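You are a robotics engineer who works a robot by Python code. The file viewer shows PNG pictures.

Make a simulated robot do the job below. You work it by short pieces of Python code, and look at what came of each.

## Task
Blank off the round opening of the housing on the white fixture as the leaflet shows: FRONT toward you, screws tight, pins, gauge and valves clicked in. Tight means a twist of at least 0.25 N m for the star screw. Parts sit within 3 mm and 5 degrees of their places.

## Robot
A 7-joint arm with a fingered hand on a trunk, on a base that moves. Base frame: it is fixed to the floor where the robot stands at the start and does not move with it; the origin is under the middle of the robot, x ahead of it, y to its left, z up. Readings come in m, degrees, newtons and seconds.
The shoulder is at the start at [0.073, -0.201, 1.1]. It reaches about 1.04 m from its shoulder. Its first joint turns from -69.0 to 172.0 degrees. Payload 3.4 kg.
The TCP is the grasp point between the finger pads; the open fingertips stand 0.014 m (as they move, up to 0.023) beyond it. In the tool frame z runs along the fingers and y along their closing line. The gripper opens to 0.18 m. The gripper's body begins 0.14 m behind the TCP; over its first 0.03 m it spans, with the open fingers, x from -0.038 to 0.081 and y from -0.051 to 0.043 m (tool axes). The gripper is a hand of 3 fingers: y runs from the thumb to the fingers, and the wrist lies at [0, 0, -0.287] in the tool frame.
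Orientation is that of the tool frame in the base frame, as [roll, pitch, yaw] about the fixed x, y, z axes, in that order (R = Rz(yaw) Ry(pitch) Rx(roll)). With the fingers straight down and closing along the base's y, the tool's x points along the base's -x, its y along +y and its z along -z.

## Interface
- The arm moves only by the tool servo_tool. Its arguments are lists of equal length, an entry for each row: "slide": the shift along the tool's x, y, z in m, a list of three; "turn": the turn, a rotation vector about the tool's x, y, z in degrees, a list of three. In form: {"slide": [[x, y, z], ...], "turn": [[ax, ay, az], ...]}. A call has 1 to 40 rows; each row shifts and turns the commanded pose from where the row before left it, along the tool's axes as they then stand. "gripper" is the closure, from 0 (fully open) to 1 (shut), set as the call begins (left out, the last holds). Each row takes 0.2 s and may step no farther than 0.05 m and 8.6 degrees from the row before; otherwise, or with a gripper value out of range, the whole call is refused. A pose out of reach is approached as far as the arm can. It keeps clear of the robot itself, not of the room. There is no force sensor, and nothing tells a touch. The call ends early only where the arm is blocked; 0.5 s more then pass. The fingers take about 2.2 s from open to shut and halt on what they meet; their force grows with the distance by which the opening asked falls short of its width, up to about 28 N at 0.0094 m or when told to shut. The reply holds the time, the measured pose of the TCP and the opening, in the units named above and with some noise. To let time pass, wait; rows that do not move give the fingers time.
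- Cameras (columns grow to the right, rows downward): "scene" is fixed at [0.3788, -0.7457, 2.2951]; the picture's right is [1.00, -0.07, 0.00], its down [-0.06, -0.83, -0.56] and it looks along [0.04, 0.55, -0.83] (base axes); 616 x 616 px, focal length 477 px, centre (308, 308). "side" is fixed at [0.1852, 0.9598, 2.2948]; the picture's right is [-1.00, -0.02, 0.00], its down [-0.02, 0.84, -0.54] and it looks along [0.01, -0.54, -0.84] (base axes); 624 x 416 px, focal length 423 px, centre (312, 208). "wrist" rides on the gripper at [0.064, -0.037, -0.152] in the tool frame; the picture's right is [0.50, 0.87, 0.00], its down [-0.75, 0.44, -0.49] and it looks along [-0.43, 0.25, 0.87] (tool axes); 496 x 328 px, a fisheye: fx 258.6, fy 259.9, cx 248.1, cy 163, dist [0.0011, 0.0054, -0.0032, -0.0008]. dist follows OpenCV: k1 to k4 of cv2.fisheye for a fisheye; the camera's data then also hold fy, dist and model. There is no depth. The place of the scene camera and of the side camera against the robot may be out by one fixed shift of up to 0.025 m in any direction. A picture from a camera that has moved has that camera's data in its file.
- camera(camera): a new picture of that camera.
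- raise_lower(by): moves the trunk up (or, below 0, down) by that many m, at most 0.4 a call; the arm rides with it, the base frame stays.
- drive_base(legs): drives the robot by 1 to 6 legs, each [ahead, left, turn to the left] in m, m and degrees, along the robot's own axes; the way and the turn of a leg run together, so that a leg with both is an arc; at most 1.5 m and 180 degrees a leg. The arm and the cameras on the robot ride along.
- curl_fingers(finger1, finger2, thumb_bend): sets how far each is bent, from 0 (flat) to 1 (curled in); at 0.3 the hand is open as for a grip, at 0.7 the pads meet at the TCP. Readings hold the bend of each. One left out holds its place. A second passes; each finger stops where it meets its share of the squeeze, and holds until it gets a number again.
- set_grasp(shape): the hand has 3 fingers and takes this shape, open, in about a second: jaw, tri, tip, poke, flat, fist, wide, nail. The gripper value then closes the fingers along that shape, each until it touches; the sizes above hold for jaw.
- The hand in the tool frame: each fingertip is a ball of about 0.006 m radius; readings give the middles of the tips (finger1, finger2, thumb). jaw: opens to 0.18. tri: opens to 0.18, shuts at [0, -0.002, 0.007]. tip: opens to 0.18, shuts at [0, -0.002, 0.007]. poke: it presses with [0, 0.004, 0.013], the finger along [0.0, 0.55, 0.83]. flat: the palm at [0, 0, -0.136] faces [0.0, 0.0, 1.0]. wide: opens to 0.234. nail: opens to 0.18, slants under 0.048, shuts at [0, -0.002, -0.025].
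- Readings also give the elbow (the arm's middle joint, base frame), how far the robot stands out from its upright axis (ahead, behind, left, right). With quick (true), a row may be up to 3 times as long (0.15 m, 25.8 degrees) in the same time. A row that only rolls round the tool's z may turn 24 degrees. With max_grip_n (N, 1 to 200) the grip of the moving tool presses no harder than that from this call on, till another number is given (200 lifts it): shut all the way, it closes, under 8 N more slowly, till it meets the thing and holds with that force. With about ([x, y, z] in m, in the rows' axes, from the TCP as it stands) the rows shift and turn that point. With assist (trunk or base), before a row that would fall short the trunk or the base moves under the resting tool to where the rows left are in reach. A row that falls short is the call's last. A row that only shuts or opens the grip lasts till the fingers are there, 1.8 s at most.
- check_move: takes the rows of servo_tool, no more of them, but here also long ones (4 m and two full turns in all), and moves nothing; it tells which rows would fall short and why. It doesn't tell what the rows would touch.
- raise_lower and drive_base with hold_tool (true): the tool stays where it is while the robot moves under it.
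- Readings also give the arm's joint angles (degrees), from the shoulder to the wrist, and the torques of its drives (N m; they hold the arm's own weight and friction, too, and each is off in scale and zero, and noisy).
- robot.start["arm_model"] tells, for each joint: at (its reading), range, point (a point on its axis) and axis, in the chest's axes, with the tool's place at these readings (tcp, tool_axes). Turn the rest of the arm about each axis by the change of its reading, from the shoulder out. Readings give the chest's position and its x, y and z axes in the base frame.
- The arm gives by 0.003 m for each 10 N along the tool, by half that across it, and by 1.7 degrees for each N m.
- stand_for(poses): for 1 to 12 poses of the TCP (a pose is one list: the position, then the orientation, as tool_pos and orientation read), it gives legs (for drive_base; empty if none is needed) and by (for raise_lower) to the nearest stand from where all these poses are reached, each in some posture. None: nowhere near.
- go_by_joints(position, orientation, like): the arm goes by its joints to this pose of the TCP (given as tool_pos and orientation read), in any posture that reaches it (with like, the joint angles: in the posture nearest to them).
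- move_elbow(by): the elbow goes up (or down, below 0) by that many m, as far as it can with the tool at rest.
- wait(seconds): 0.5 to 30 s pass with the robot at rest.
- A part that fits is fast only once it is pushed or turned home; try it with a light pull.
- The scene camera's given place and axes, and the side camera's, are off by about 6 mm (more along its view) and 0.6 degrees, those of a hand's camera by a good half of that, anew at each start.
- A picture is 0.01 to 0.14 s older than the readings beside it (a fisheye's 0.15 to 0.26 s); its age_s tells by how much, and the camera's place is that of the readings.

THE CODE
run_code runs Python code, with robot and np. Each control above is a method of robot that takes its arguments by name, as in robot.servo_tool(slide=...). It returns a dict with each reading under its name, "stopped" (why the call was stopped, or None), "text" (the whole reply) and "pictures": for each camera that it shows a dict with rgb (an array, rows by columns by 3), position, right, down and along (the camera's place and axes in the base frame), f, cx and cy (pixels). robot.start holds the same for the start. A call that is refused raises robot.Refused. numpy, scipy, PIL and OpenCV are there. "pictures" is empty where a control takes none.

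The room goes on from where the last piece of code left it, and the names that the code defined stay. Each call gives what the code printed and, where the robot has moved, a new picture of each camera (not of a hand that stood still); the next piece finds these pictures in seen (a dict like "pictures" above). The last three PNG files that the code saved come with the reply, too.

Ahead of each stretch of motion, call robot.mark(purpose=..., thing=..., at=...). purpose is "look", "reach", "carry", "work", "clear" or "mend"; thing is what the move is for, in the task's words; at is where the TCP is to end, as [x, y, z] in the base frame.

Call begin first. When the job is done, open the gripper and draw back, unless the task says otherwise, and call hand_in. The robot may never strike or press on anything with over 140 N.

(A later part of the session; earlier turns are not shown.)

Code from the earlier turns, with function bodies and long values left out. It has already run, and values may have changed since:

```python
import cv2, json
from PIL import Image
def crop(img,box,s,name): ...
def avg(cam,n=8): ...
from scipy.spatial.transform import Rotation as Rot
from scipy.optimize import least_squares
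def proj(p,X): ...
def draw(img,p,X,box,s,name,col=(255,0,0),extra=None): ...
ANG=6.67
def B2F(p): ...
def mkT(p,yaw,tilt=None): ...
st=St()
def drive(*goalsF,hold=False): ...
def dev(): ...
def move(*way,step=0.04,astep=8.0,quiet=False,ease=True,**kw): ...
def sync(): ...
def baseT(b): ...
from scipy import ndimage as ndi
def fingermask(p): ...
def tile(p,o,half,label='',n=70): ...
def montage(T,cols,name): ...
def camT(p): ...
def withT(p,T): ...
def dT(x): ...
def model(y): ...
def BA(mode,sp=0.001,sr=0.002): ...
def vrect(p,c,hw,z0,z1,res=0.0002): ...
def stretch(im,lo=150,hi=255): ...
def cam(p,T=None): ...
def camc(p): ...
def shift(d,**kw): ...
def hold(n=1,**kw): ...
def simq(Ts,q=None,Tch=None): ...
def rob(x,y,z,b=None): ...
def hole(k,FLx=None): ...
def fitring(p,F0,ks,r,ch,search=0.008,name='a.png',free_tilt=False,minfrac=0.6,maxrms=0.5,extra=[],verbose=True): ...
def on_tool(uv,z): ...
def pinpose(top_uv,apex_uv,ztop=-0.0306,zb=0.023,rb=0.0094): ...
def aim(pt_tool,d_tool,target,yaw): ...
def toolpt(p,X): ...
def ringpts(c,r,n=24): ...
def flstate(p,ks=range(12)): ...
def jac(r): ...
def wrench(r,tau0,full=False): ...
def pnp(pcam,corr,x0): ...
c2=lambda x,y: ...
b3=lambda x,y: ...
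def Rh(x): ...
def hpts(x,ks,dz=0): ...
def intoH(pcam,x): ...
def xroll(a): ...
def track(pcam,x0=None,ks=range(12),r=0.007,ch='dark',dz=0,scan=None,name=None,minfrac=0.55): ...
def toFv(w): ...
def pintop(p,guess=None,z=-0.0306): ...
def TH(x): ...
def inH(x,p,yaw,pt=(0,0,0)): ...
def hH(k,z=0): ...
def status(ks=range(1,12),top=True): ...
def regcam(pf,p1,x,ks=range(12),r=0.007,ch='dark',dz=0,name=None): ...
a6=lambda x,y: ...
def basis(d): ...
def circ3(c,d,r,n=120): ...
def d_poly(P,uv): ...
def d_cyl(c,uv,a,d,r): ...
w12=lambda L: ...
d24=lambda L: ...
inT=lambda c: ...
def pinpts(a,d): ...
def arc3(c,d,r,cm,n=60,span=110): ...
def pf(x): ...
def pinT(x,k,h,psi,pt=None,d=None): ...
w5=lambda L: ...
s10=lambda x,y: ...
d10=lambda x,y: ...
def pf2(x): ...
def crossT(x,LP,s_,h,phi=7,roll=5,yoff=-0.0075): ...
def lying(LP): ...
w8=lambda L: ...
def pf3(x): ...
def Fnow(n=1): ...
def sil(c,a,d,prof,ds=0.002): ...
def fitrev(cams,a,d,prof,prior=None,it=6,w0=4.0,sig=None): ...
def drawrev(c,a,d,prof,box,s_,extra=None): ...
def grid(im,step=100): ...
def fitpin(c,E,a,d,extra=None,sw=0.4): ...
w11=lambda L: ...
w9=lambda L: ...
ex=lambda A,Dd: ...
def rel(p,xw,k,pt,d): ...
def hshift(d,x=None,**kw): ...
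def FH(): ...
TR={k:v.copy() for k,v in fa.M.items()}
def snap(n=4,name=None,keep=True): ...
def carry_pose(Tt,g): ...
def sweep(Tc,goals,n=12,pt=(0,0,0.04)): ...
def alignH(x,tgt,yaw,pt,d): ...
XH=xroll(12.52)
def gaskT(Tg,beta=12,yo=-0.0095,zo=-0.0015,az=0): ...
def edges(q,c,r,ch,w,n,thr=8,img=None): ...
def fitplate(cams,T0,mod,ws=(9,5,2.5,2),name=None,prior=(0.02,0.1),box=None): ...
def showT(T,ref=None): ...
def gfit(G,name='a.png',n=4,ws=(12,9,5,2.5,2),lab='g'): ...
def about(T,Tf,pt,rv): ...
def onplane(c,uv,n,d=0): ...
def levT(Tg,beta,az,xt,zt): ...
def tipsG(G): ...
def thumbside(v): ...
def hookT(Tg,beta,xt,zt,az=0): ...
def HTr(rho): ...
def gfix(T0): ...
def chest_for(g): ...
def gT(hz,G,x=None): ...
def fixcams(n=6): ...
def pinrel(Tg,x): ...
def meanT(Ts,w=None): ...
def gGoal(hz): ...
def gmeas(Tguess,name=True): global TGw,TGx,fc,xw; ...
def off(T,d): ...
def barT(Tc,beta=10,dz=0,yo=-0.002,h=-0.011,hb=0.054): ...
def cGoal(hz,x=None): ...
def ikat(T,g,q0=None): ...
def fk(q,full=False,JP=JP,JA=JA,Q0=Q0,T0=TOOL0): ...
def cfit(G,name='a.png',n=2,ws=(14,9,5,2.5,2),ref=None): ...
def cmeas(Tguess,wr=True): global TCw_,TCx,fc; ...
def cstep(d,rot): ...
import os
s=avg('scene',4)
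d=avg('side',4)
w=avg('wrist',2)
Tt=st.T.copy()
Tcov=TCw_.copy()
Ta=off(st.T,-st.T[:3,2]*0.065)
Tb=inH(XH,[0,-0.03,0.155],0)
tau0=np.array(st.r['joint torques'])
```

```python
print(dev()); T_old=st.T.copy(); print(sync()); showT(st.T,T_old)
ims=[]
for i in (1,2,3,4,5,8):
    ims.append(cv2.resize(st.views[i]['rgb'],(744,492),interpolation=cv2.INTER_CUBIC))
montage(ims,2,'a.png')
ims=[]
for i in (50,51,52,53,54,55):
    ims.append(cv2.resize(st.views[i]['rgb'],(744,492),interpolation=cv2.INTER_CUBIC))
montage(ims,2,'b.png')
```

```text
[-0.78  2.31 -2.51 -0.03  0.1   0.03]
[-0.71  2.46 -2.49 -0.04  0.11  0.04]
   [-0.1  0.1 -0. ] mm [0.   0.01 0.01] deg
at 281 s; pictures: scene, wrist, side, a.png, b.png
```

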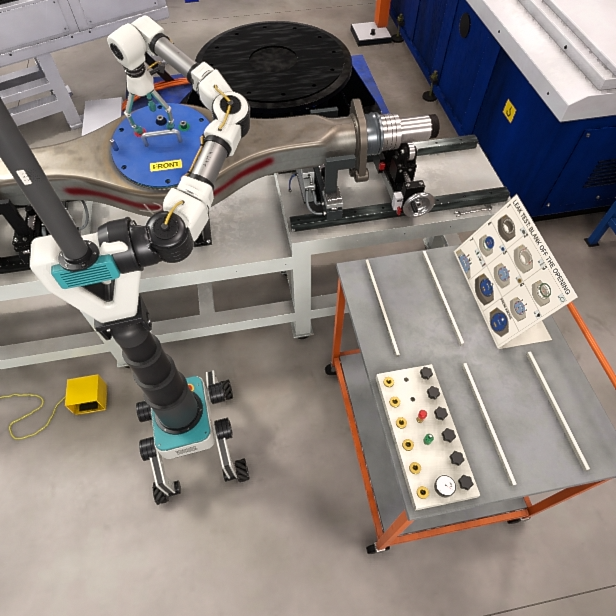

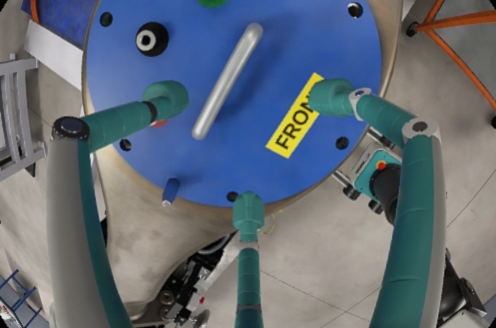

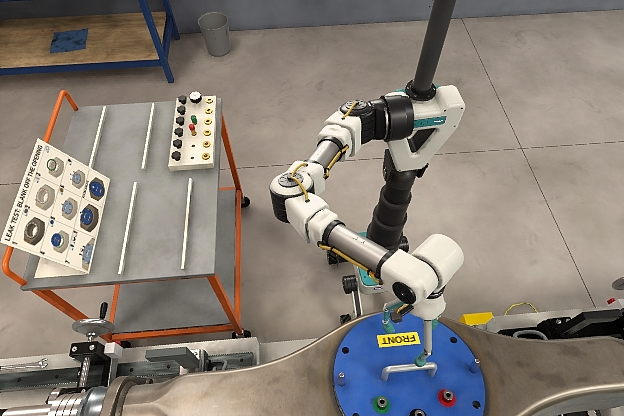

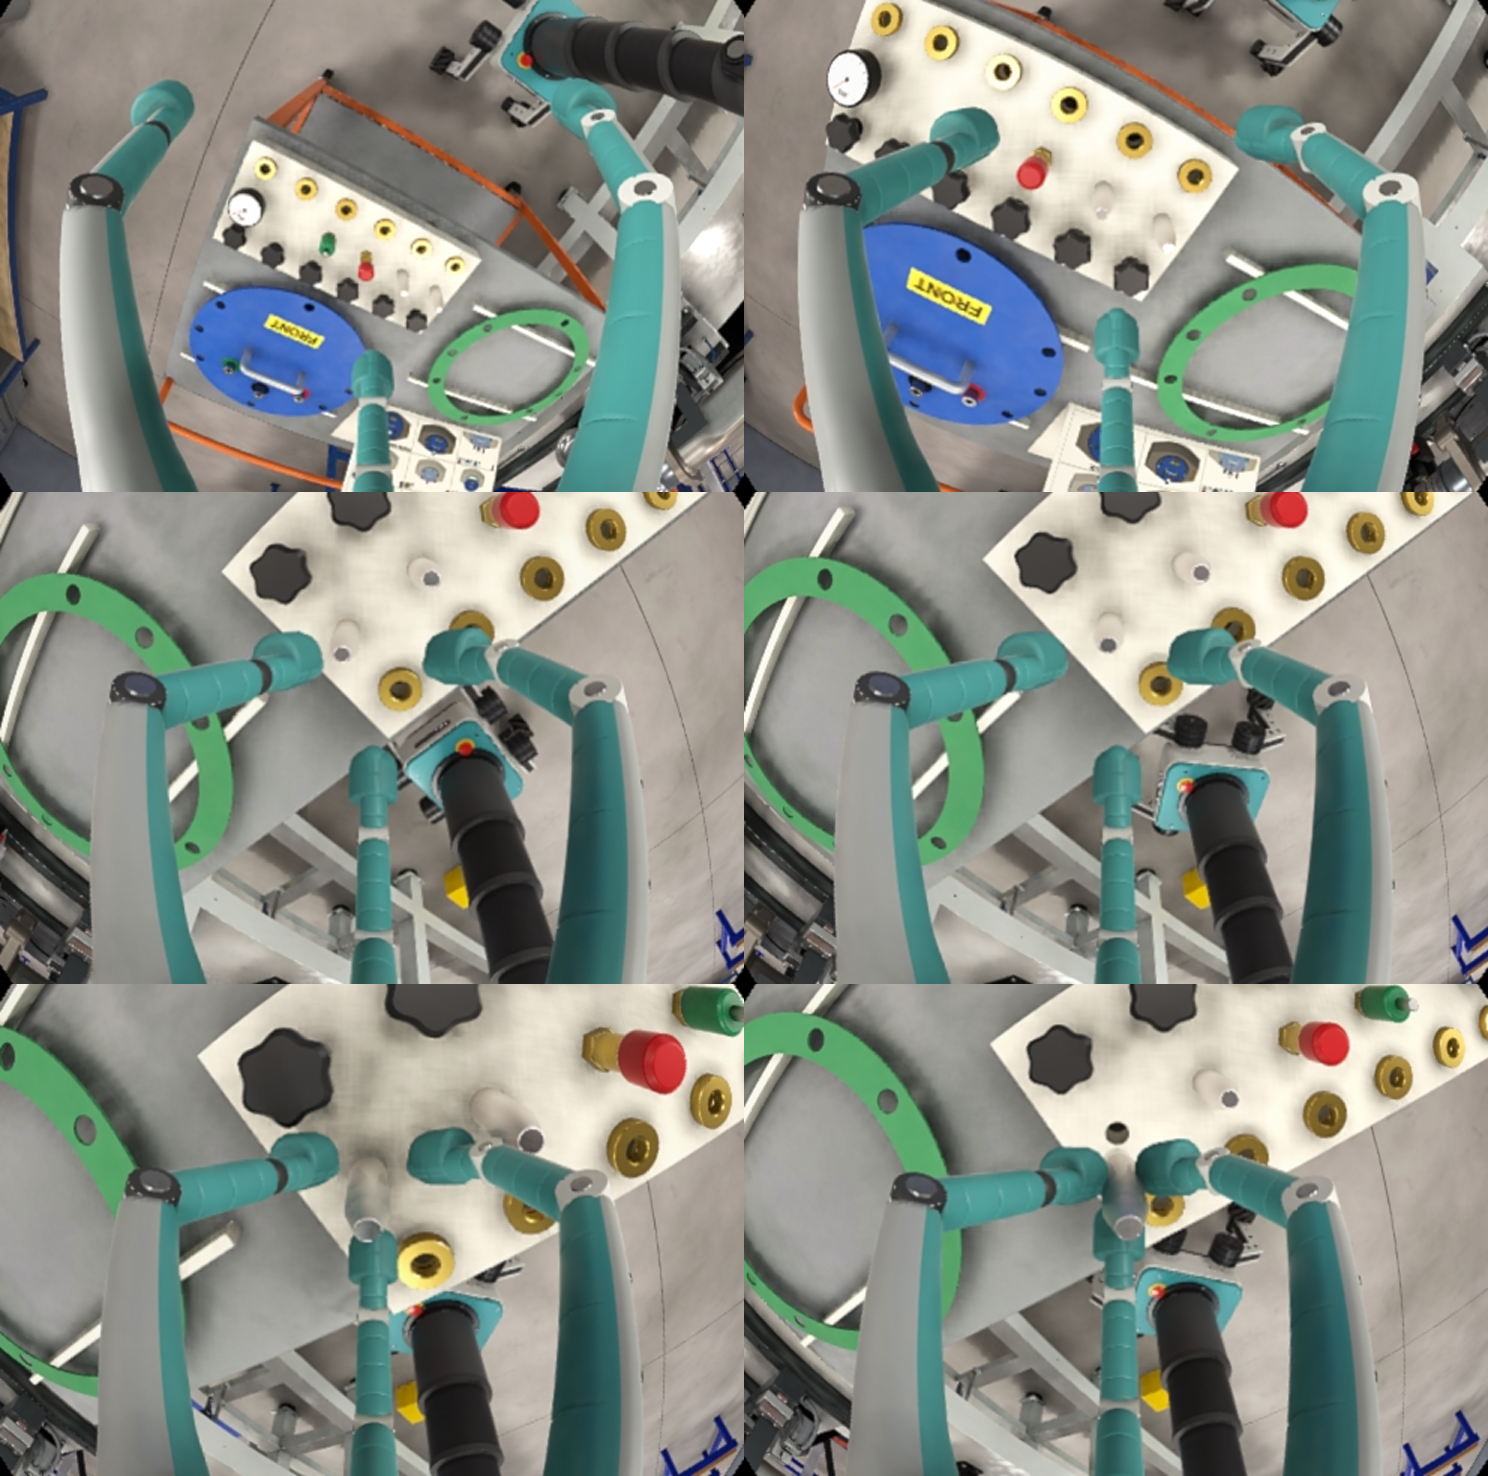

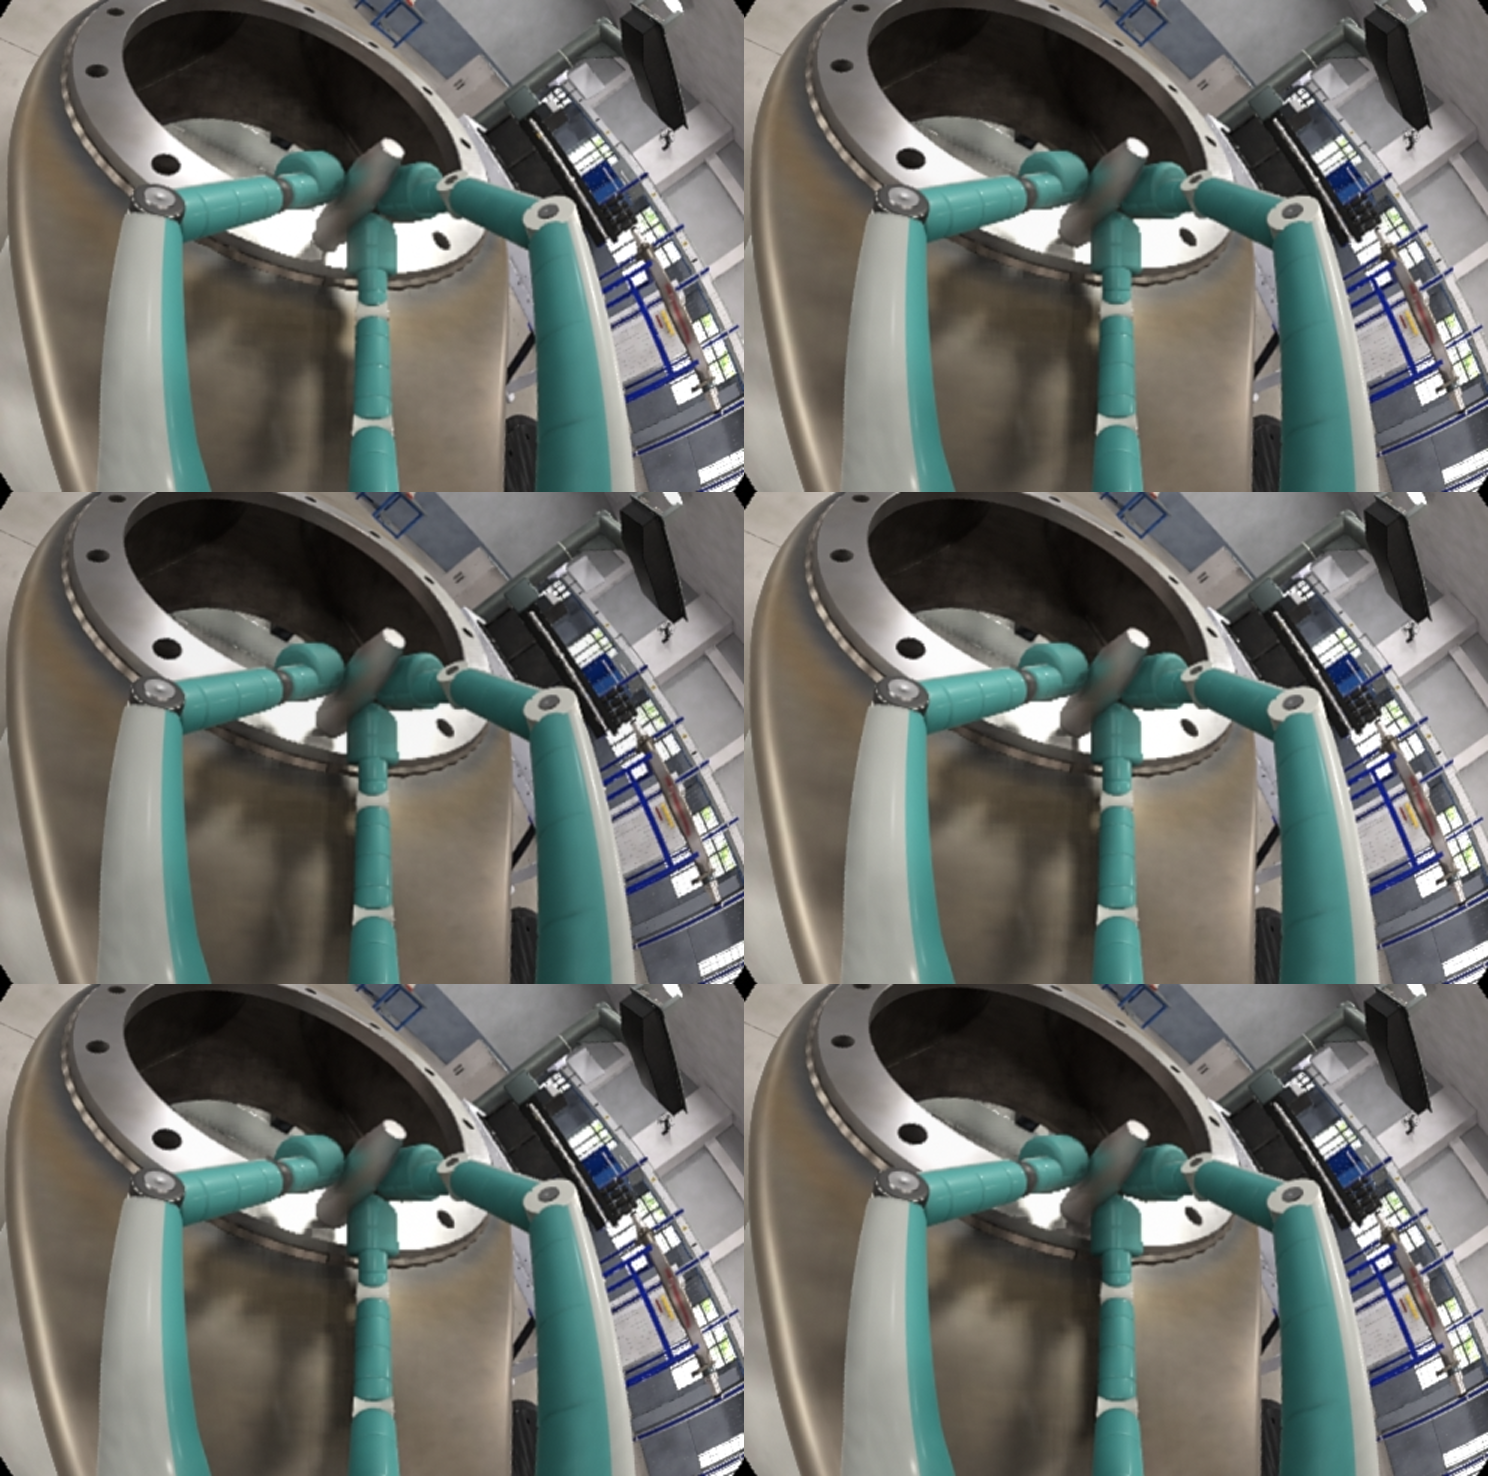

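```python
def ring(c,r,n=36,d=(0,0,1.)): return circ3(np.array(c,float),np.array(d,float),r,n)
ims=[]
for i,keys in ((5,['w1','w3','w4']),(6,['w1','w3','w4']),(7,['w1','w3','w4']),(8,['w3','w4','w5'])):
    p=st.views[i]; c=cam(p,p.get('T',p['Tc']))
    for k in keys:
        uv=proj(c,TR[k])[0]; x0=int(np.clip(uv[0]-30,0,436)); y0=int(np.clip(uv[1]-30,0,268))
        X=np.vstack([ring(np.r_[TR[k][:2],0.935],0.016,18),ring(np.r_[TR[k][:2],0.943],0.016,18)])
        ims.append(draw(p['rgb'],c,X,(x0,y0,x0+60,y0+60),7,None))
montage(ims,3,'a.png')
for i,v in enumerate(st.views):
    T=v.get('T',v['Tc'])
    if T[0,3]>0.5 and T[1,3]<-0.1: print(i,v['name'],T[:3,3].round(3))
```

```text
Traceback (most recent call last):
  File "code154", line 4, in <module>
    p=st.views[i]; c=cam(p,p.get('T',p['Tc']))
                                     ~^^^^^^
KeyError: 'Tc'
at 281 s; pictures: none, as the robot has not moved
```

```python
def vT(v): return v['T'] if 'T' in v else v['Tc']
ims=[]
for i,keys in ((5,['w1','w3','w4']),(6,['w1','w3','w4']),(7,['w1','w3','w4']),(8,['w3','w4','w5'])):
    p=st.views[i]; c=cam(p,vT(p))
    for k in keys:
        uv=proj(c,TR[k])[0]; x0=int(np.clip(uv[0]-30,0,436)); y0=int(np.clip(uv[1]-30,0,268))
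        X=np.vstack([ring(np.r_[TR[k][:2],0.935],0.016,18),ring(np.r_[TR[k][:2],0.943],0.016,18)])
        ims.append(draw(p['rgb'],c,X,(x0,y0,x0+60,y0+60),7,None))
montage(ims,3,'a.png')
for i,v in enumerate(st.views):
    T=vT(v)
    if T[0,3]>0.5 and T[1,3]<-0.1: print(i,v['name'],T[:3,3].round(3))
```

```text
1 tray0 [ 0.519 -0.432  1.305]
2 tray1 [ 0.656 -0.257  1.129]
3 tray2 [ 0.695 -0.173  1.051]
4 tray3 [ 0.698 -0.161  1.05 ]
5 pin1 pre [ 0.707 -0.163  0.958]
6 pin1 pre2 [ 0.707 -0.161  0.959]
7 pin1 grip [ 0.707 -0.16   0.958]
8 pin1 lifted [ 0.707 -0.16   1.027]
58 pin2 above [ 0.714 -0.227  1.02 ]
59 None [ 0.714 -0.227  1.02 ]
60 None [ 0.715 -0.227  0.957]
61 None [ 0.714 -0.227  0.957]
122 cover above [ 1.038 -0.289  1.045]
123 cover [ 1.043 -0.29   0.968]
124 cover [ 1.043 -0.29   1.003]
125 cover [ 0.963 -0.306  1.32 ]
at 281 s; pictures: a.png
```

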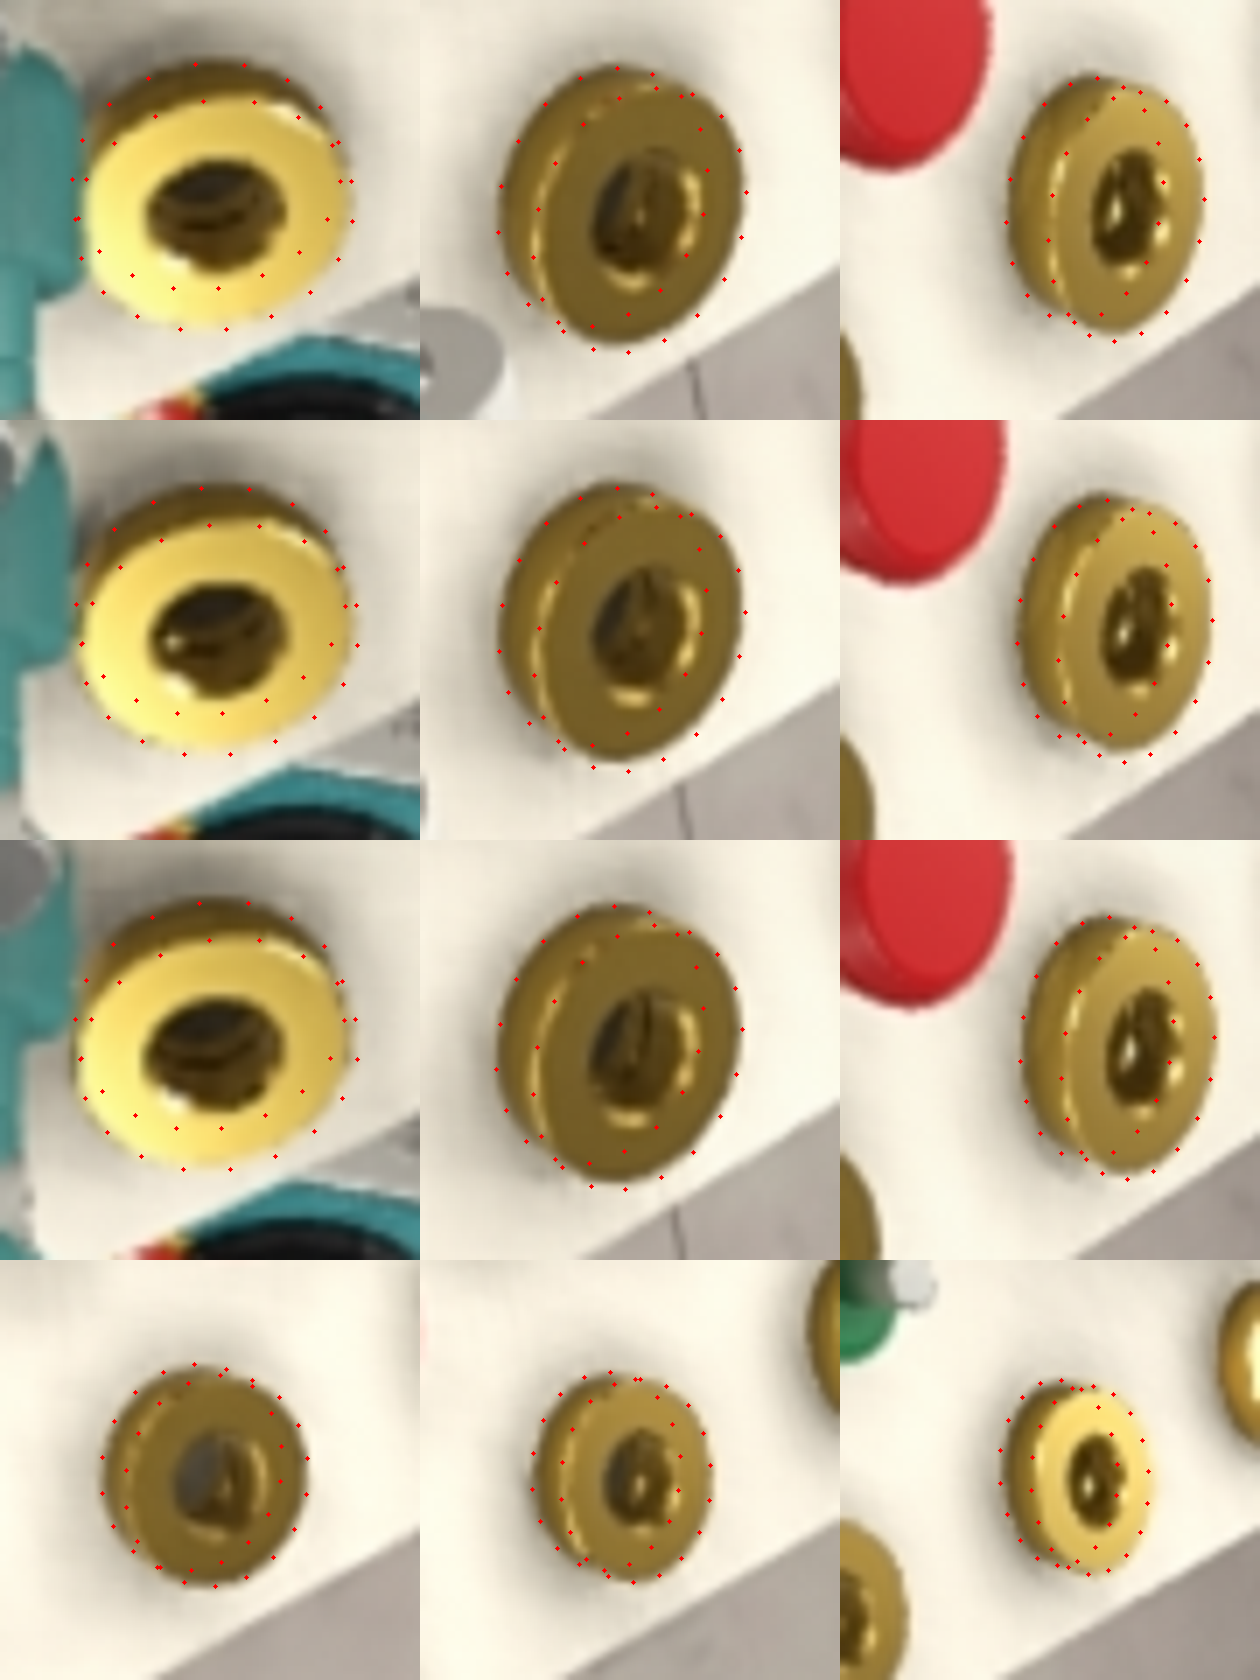

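```python
ims=[]
for i in (62,122,125,63,64,65):
    ims.append(cv2.resize(st.views[i]['rgb'],(744,492),interpolation=cv2.INTER_CUBIC))
montage(ims,2,'a.png')
s=avg('scene',16); d=avg('side',16)
crop(s['rgb'],(450,190,585,355),9,'b.png'); crop(d['rgb'],(0,135,115,280),9,'c.png')
```

```text
at 281 s; pictures: a.png, b.png, c.png
```

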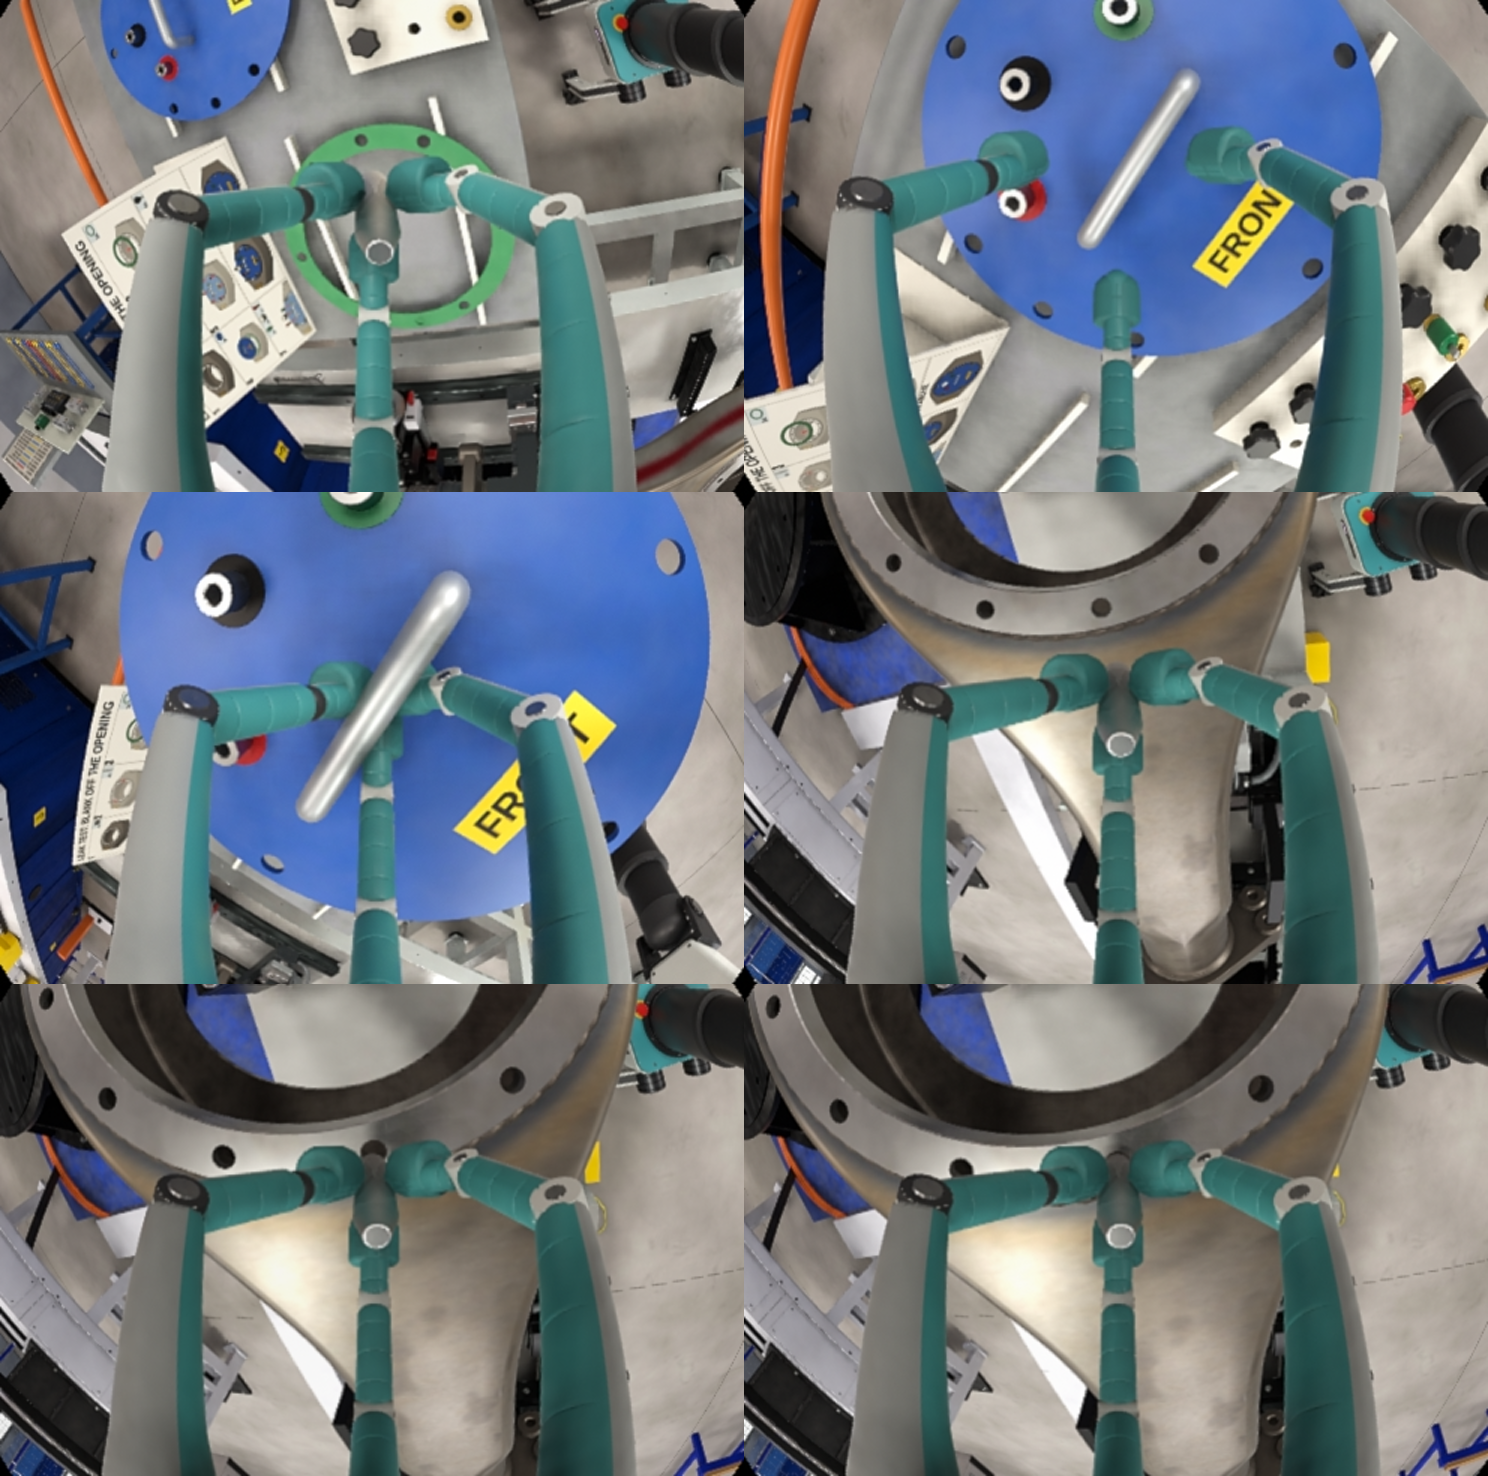

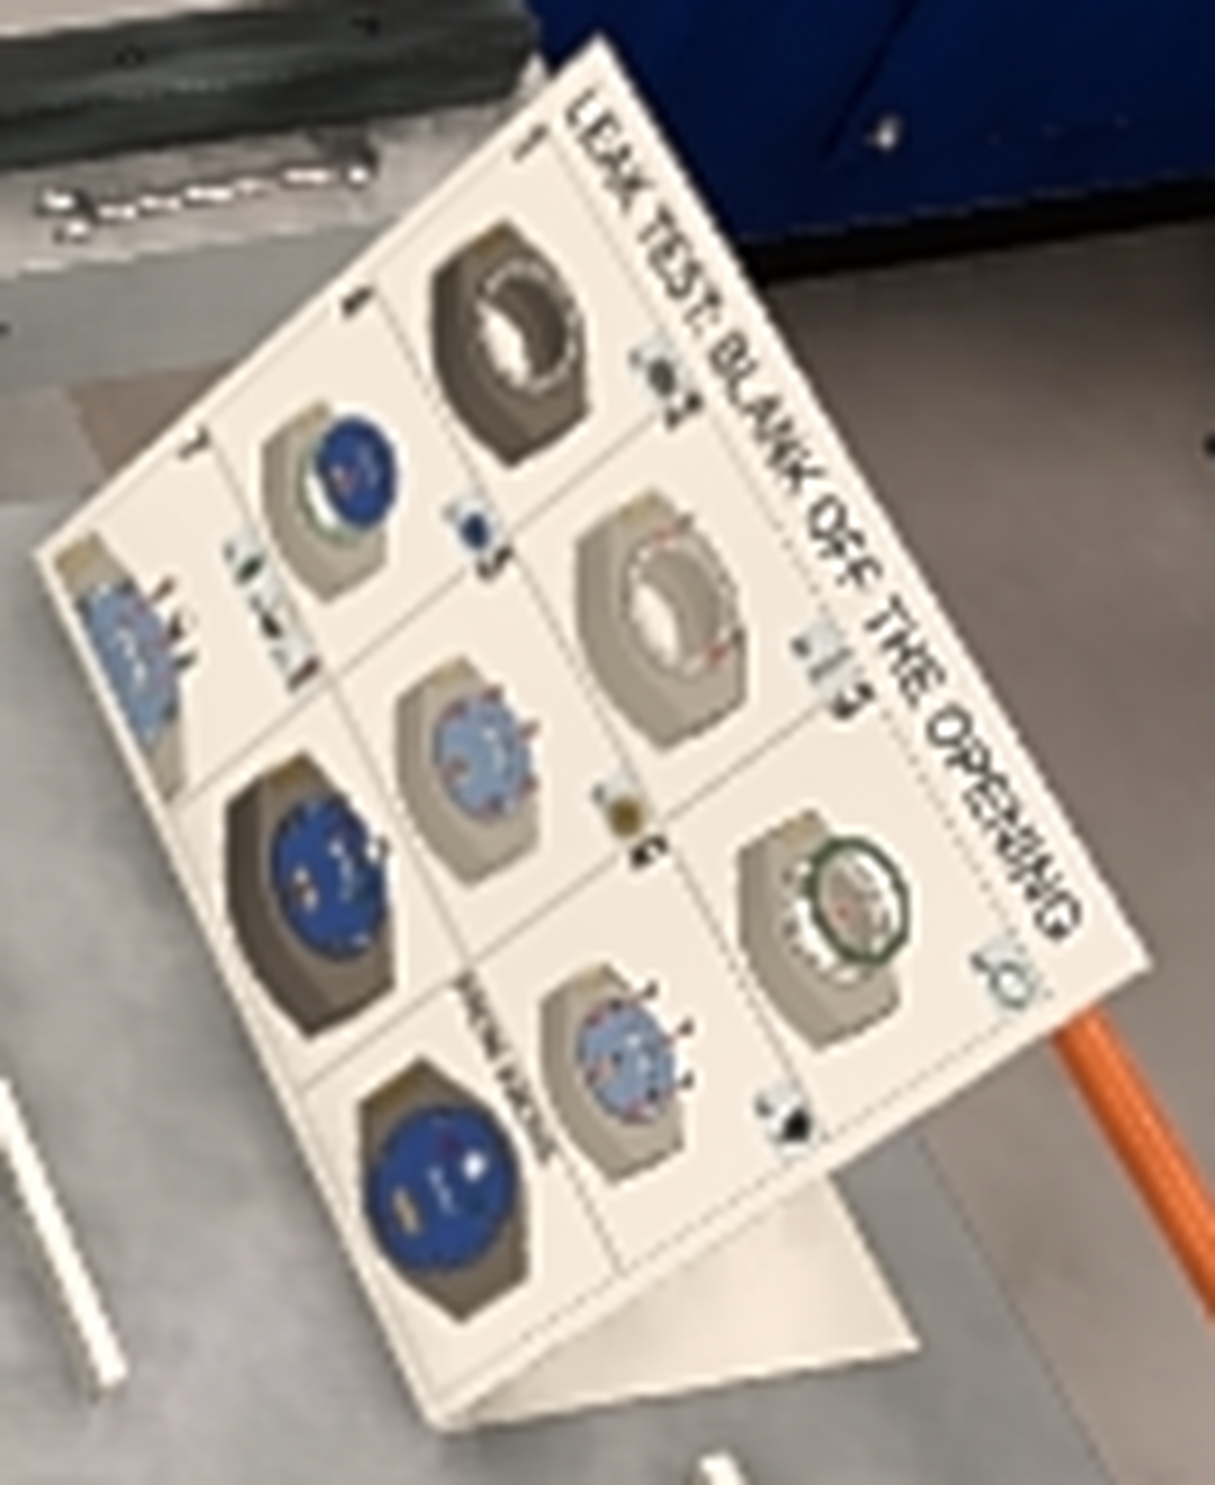

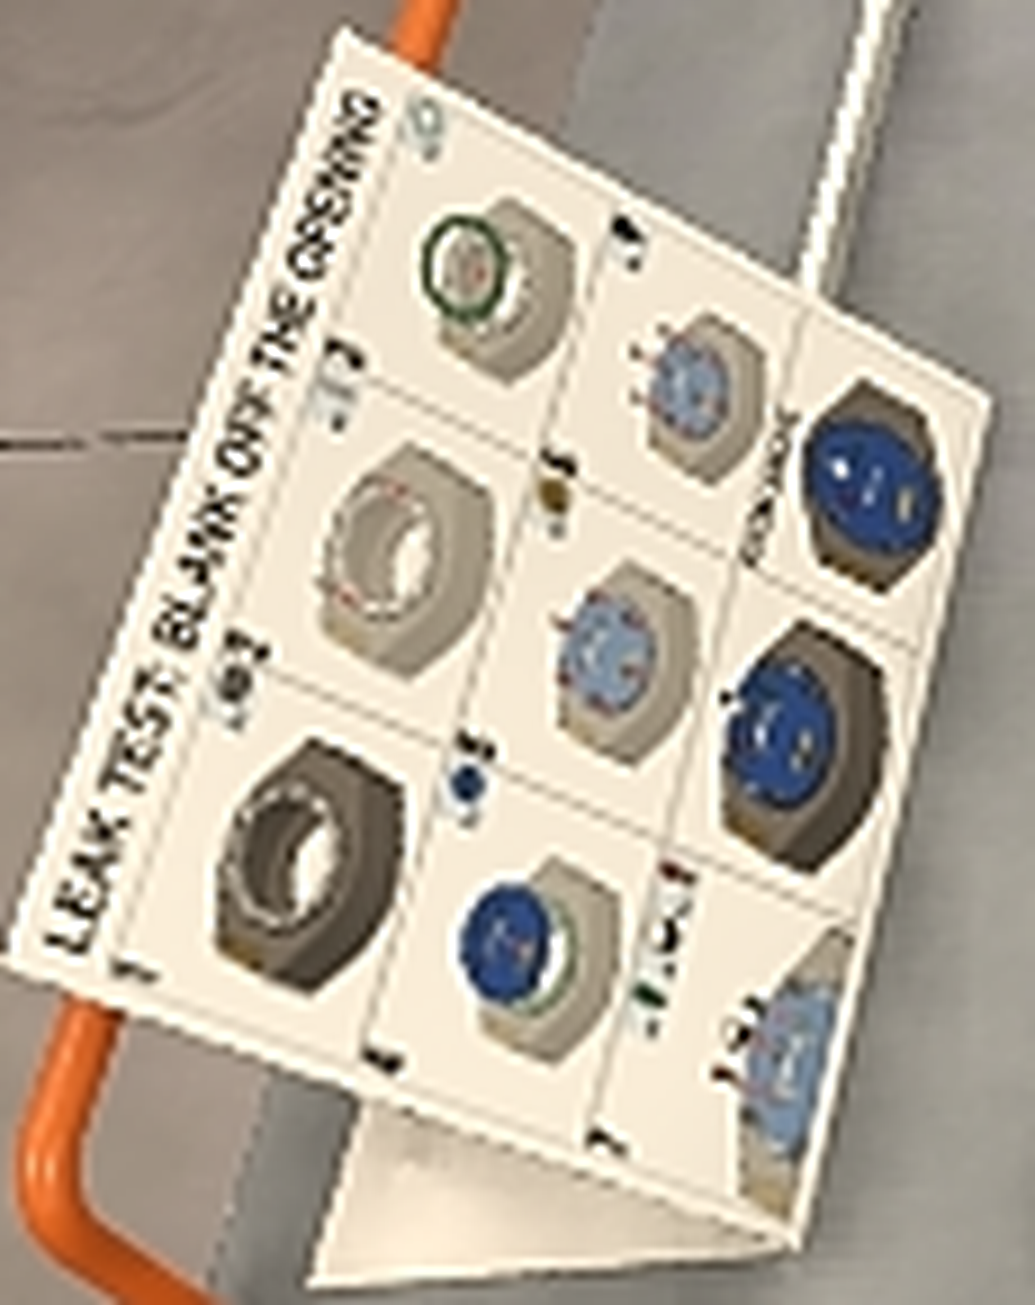

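```python
def brassch(I):
    I=I.astype(np.float32); m=(I[...,0]+I[...,1])/2; return (I[...,0]-I[...,2])/(m+25)*200
WS=dict(r=0.0158,h=0.008)
def wfit(c,T0,free=(0,1),ws=(8,4,2,2),prior=(0.01,0.1),fitr=False,thr=10):
    "washer frame: middle of its top face, z up. c: camera in the same frame as T0"
    im=brassch(c['rgb']); T=T0.copy(); r,h=WS['r'],WS['h']; fm=fingermask(c) if c.get('model')=='fisheye' else None
    if fm is not None: im[ndi.binary_erosion(fm,iterations=1)]=np.nan
    free=list(free)
    for w in ws:
        q=withT(c,np.linalg.inv(T)@camT(c)); cp=q['position']; L=[]
        for z,sg in ((0,-1),(-h,1)):
            P,E,N=edges(q,(0,0,z),r,None,w,60,thr=thr,img=im); k=sg*((P[:,:2]@cp[:2])/r-r)>0; L.append((P[k],E[k],N[k]))
        P,E,N=[np.vstack([l[i] for l in L]) for i in range(3)]
        if len(P)<10: print('wfit: too few edges'); return None
        def f(x):
            y=np.zeros(6); y[free]=x[:len(free)]; Tx=T@dT(y); Q=P.copy()
            if fitr: Q[:,:2]*=(r+x[-2])/r; Q[:,2]*=(h+x[-1])/h
            d0=np.linalg.inv(T0)@Tx
            return np.r_[((proj(c,Q@Tx[:3,:3].T+Tx[:3,3])-E)*N).sum(1)/0.25,d0[:3,3]/prior[0],Rot.from_matrix(d0[:3,:3]).as_rotvec()/prior[1]]
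        s_=least_squares(f,np.zeros(len(free)+2*fitr),loss='cauchy' if w<5 else 'soft_l1',x_scale=1e-3); y=np.zeros(6); y[free]=s_.x[:len(free)]; T=T@dT(y)
        if fitr: r+=s_.x[-2]; h+=s_.x[-1]
    wfit.info=dict(n=len(P),med=round(float(np.median(np.abs(s_.fun[:-6])))*.25,2),r=round(r*1000,2),h=round(h*1000,2)); return T
def Tat(p): T=np.eye(4); T[:3,3]=p; return T
def wpts(T): 
    P=np.vstack([ring([0,0,0],WS['r'],24),ring([0,0,-WS['h']],WS['r'],24),ring([0,0,0],0.007,12)]); return P@T[:3,:3].T+T[:3,3]
def zoomat(c,X,pts,half=36,s=6):
    uv=proj(c,X)[0]; H_,W_=c['rgb'].shape[:2]; x0=int(np.clip(uv[0]-half,0,W_-2*half)); y0=int(np.clip(uv[1]-half,0,H_-2*half))
    return draw(c['rgb'],c,pts,(x0,y0,x0+2*half,y0+2*half),s,None)
for i in (2,3,5,6,7,8,58,60,61):
    p=st.views[i]; c=cam(p,vT(p))
    for k in ['w1','w2','w3','w4','w5','w6']:
        uv=proj(c,TR[k])[0]
        if not(25<uv[0]<470 and 20<uv[1]<310): continue
        T=wfit(c,Tat(np.r_[TR[k][:2],0.943]),fitr=True)
        if T is not None and wfit.info['n']>40: print(i,k,np.round((T[:3,3]-TR[k])*1000,1),wfit.info)
print({k:B2F(TR[k]).round(3) for k in ['w1','w6']})
```

```text
2 w1 [ 1.6 -0.   1.3] {'n': 60, 'med': 0.08, 'r': np.float64(15.7), 'h': np.float64(6.96)}
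2 w2 [ 1.5 -0.3  1.3] {'n': 60, 'med': 0.05, 'r': np.float64(15.47), 'h': np.float64(7.74)}
2 w3 [2.7 0.9 1.3] {'n': 47, 'med': 0.08, 'r': np.float64(14.17), 'h': np.float64(26.22)}
2 w4 [ 0.9 -0.8  1.3] {'n': 53, 'med': 0.08, 'r': np.float64(7.85), 'h': np.float64(42.2)}
2 w5 [ 1.4 -1.2  1.3] {'n': 60, 'med': 0.05, 'r': np.float64(16.23), 'h': np.float64(5.2)}
3 w1 [0.7 1.4 1.3] {'n': 60, 'med': 0.09, 'r': np.float64(15.66), 'h': np.float64(6.71)}
3 w3 [0.7 0.9 1.3] {'n': 60, 'med': 0.06, 'r': np.float64(15.24), 'h': np.float64(8.26)}
3 w4 [0.8 0.7 1.3] {'n': 60, 'med': 0.06, 'r': np.float64(15.4), 'h': np.float64(7.57)}
5 w1 [1.1 0.4 1.3] {'n': 47, 'med': 0.06, 'r': np.float64(16.25), 'h': np.float64(6.09)}
5 w3 [1.  0.2 1.3] {'n': 60, 'med': 0.04, 'r': np.float64(15.41), 'h': np.float64(7.51)}
6 w1 [1.4 0.5 1.3] {'n': 52, 'med': 0.1, 'r': np.float64(16.24), 'h': np.float64(5.83)}
6 w3 [1.3 0.2 1.3] {'n': 60, 'med': 0.07, 'r': np.float64(15.44), 'h': np.float64(7.47)}
7 w1 [1.4 0.7 1.3] {'n': 53, 'med': 0.08, 'r': np.float64(16.16), 'h': np.float64(6.14)}
wfit: too few edges
7 w3 [0.8 0.2 1.3] {'n': 60, 'med': 0.05, 'r': np.float64(15.43), 'h': np.float64(7.71)}
8 w3 [-0.1  0.3  1.3] {'n': 60, 'med': 0.05, 'r': np.float64(15.3), 'h': np.float64(7.55)}
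8 w4 [-0.3 -0.2  1.3] {'n': 60, 'med': 0.08, 'r': np.float64(15.44), 'h': np.float64(7.6)}
58 w1 [ 1.7 -0.3  1.3] {'n': 60, 'med': 0.09, 'r': np.float64(15.38), 'h': np.float64(7.28)}
58 w3 [1.1 0.2 1.3] {'n': 60, 'med': 0.04, 'r': np.float64(15.42), 'h': np.float64(6.76)}
60 w1 [-0.4 -0.9  1.3] {'n': 60, 'med': 0.1, 'r': np.float64(15.39), 'h': np.float64(7.72)}
60 w3 [-0.  -0.2  1.3] {'n': 60, 'med': 0.04, 'r': np.float64(15.52), 'h': np.float64(5.68)}
61 w1 [-0.2  0.3  1.3] {'n': 60, 'med': 0.07, 'r': np.float64(15.41), 'h': np.float64(7.5)}
61 w3 [0.  0.9 1.3] {'n': 60, 'med': 0.08, 'r': np.float64(15.57), 'h': np.float64(5.81)}
{'w1': array([ 0.606, -0.98 ,  0.942]), 'w6': array([ 0.605, -1.309,  0.942])}
at 281 s; pictures: none, as the robot has not moved
```

```python
WS.update(r=0.0155,h=0.0075)
ZC=0.0095   # cover top over the flange
def gTray(p,du=0.645,dv=0.10,h=10): f=B2F(p); return (f[0]-du,f[1]+dv,h)
def gFl(pH,h=92): f=B2F((TH(XH)@np.r_[pH,1])[:3]); return (max(f[0]-0.12,-0.2),min(f[1]-0.70,-0.60),h)
for j in (1,3,6):
    p=TR['w%d'%j]; g=gTray(p)
    for z in (0.948,1.0): ikat(mkT([p[0],p[1],z],-30+ANG),np.round(g,3),[90,40,-90,80,-90,90,0])
for k in (1,3,5,7,9,11):
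    g=gFl(hH(k,ZC))
    for z in (0.013,0.09): ikat(inH(XH,hH(k,ZC+z),55),np.round(g,3),[90,40,-90,80,-90,90,0])
g=gTray(TR['w1']); print(np.round(sweep(st.T,[g],8),2))
```

```text
[-0.039 -0.88  10.   ] [ 78.  38. -94.  68. -95.  76. -19.] 0.0 elbow [ 0.37 -1.23  1.32] wrist [ 0.61 -0.98  1.24]
[-0.039 -0.88  10.   ] [ 82.  39. -93.  71. -93.  81. -18.] 0.0 elbow [ 0.37 -1.24  1.35] wrist [ 0.61 -0.98  1.29]
[-0.04  -1.012 10.   ] [ 78.  38. -94.  68. -95.  76. -19.] 0.0 elbow [ 0.37 -1.36  1.32] wrist [ 0.61 -1.11  1.24]
[-0.04  -1.012 10.   ] [ 82.  39. -93.  71. -93.  81. -18.] 0.0 elbow [ 0.37 -1.37  1.35] wrist [ 0.61 -1.11  1.29]
[-0.04  -1.209 10.   ] [ 78.  38. -94.  68. -95.  76. -19.] 0.0 elbow [ 0.37 -1.56  1.32] wrist [ 0.61 -1.31  1.24]
[-0.04  -1.209 10.   ] [ 82.  39. -93.  71. -93.  81. -18.] 0.0 elbow [ 0.37 -1.57  1.35] wrist [ 0.61 -1.31  1.29]
[ 0.029 -0.634 92.   ] [ 98.  31. -88.  67. -94.  89. -17.] 0.0 elbow [ 0.39 -0.26  1.44] wrist [0.15 0.   1.48]
[ 0.029 -0.634 92.   ] [104.  31. -86.  67. -91.  95. -17.] 0.0 elbow [ 0.39 -0.26  1.47] wrist [ 0.15 -0.02  1.56]
[-0.116 -0.6   92.   ] [ 99.  25. -88.  52. -93.  89. -26.] 0.0 elbow [ 0.21 -0.21  1.45] wrist [0.   0.08 1.5 ]
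[-0.116 -0.6   92.   ] [105.  24. -87.  51. -91.  95. -26.] 0.0 elbow [ 0.2  -0.21  1.49] wrist [0.   0.07 1.58]
[-0.2   -0.634 92.   ] [ 98.  24. -88.  64. -94.  89. -13.] 0.0 elbow [ 0.12 -0.24  1.44] wrist [-0.14  0.    1.48]
[-0.2   -0.634 92.   ] [104.  24. -86.  64. -91.  95. -13.] 0.0 elbow [ 0.12 -0.25  1.48] wrist [-0.14 -0.02  1.56]
[-0.2   -0.798 92.   ] [ 96.  25. -89.  65. -95.  86. -13.] 0.0 elbow [ 0.12 -0.4   1.43] wrist [-0.14 -0.16  1.45]
[-0.2   -0.798 92.   ] [101.  25. -87.  66. -92.  92. -12.] 0.0 elbow [ 0.13 -0.41  1.46] wrist [-0.14 -0.18  1.52]
[-0.116 -0.88  92.   ] [ 94.  32. -89.  69. -96.  84. -16.] 0.0 elbow [ 0.25 -0.5   1.41] wrist [ 0.   -0.25  1.43]
[-0.116 -0.88  92.   ] [100.  33. -87.  71. -93.  91. -15.] 0.0 elbow [ 0.26 -0.51  1.45] wrist [ 0.   -0.26  1.51]
[ 0.029 -0.798 92.   ] [ 95.  32. -89.  68. -95.  86. -17.] 0.0 elbow [ 0.4  -0.42  1.42] wrist [ 0.15 -0.16  1.45]
[ 0.029 -0.798 92.   ] [101.  32. -87.  70. -92.  92. -16.] 0.0 elbow [ 0.4  -0.43  1.46] wrist [ 0.15 -0.18  1.52]
[[ 0.15 -0.12  1.27 -0.45  0.16 -0.4 ]
 [ 0.28 -0.19  1.27 -0.42  0.22 -0.42]
 [ 0.4  -0.28  1.27 -0.41  0.27 -0.43]
 [ 0.49 -0.4   1.27 -0.42  0.3  -0.43]
 [ 0.57 -0.53  1.27 -0.44  0.32 -0.42]
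 [ 0.61 -0.67  1.27 -0.47  0.32 -0.41]
 [ 0.64 -0.82  1.27 -0.52  0.3  -0.38]
 [ 0.63 -0.97  1.27 -0.58  0.27 -0.35]]
at 281 s; pictures: none, as the robot has not moved
```

```python
WYAW=-30+ANG
def wover(j,z=0.992):
    p=TR['w%d'%j]; robot.mark(purpose='reach',thing='washer %d'%j,at=[round(p[0],3),round(p[1],3),0.948])
    drive(gTray(p)); sync()
    move(mkT([p[0],p[1],z],WYAW),gripper=0.735,step=0.045,quiet=True)
    global tau0; tau0=np.array(st.r['joint torques'])
    s=snap(3,'over w%d'%j); c=cam(s); T=wfit(c,Tat(np.r_[p[:2],0.943])); print('washer vs map',np.round((T[:3,3]-p)*1000,1),wfit.info,'dev',dev(),'tips',st.r['fingertips'])
    Image.fromarray(zoomat(c,T[:3,3],wpts(T),60,7)).save('a.png'); return T
Tw=wover(1)
```

```text
base F [-0.0496 -0.8779] 6.23 None
washer vs map [ 2.3 -0.3  1.3] {'n': 60, 'med': 0.22, 'r': 15.5, 'h': 7.5} dev [-2.53  0.44 -1.    0.21  0.24  0.23] tips [[0.0256, 0.0151, 0.0071], [-0.0261, 0.0153, 0.0071], [0.0001, -0.0297, 0.0075]]
at 288 s; pictures: scene, wrist, side, a.png
```

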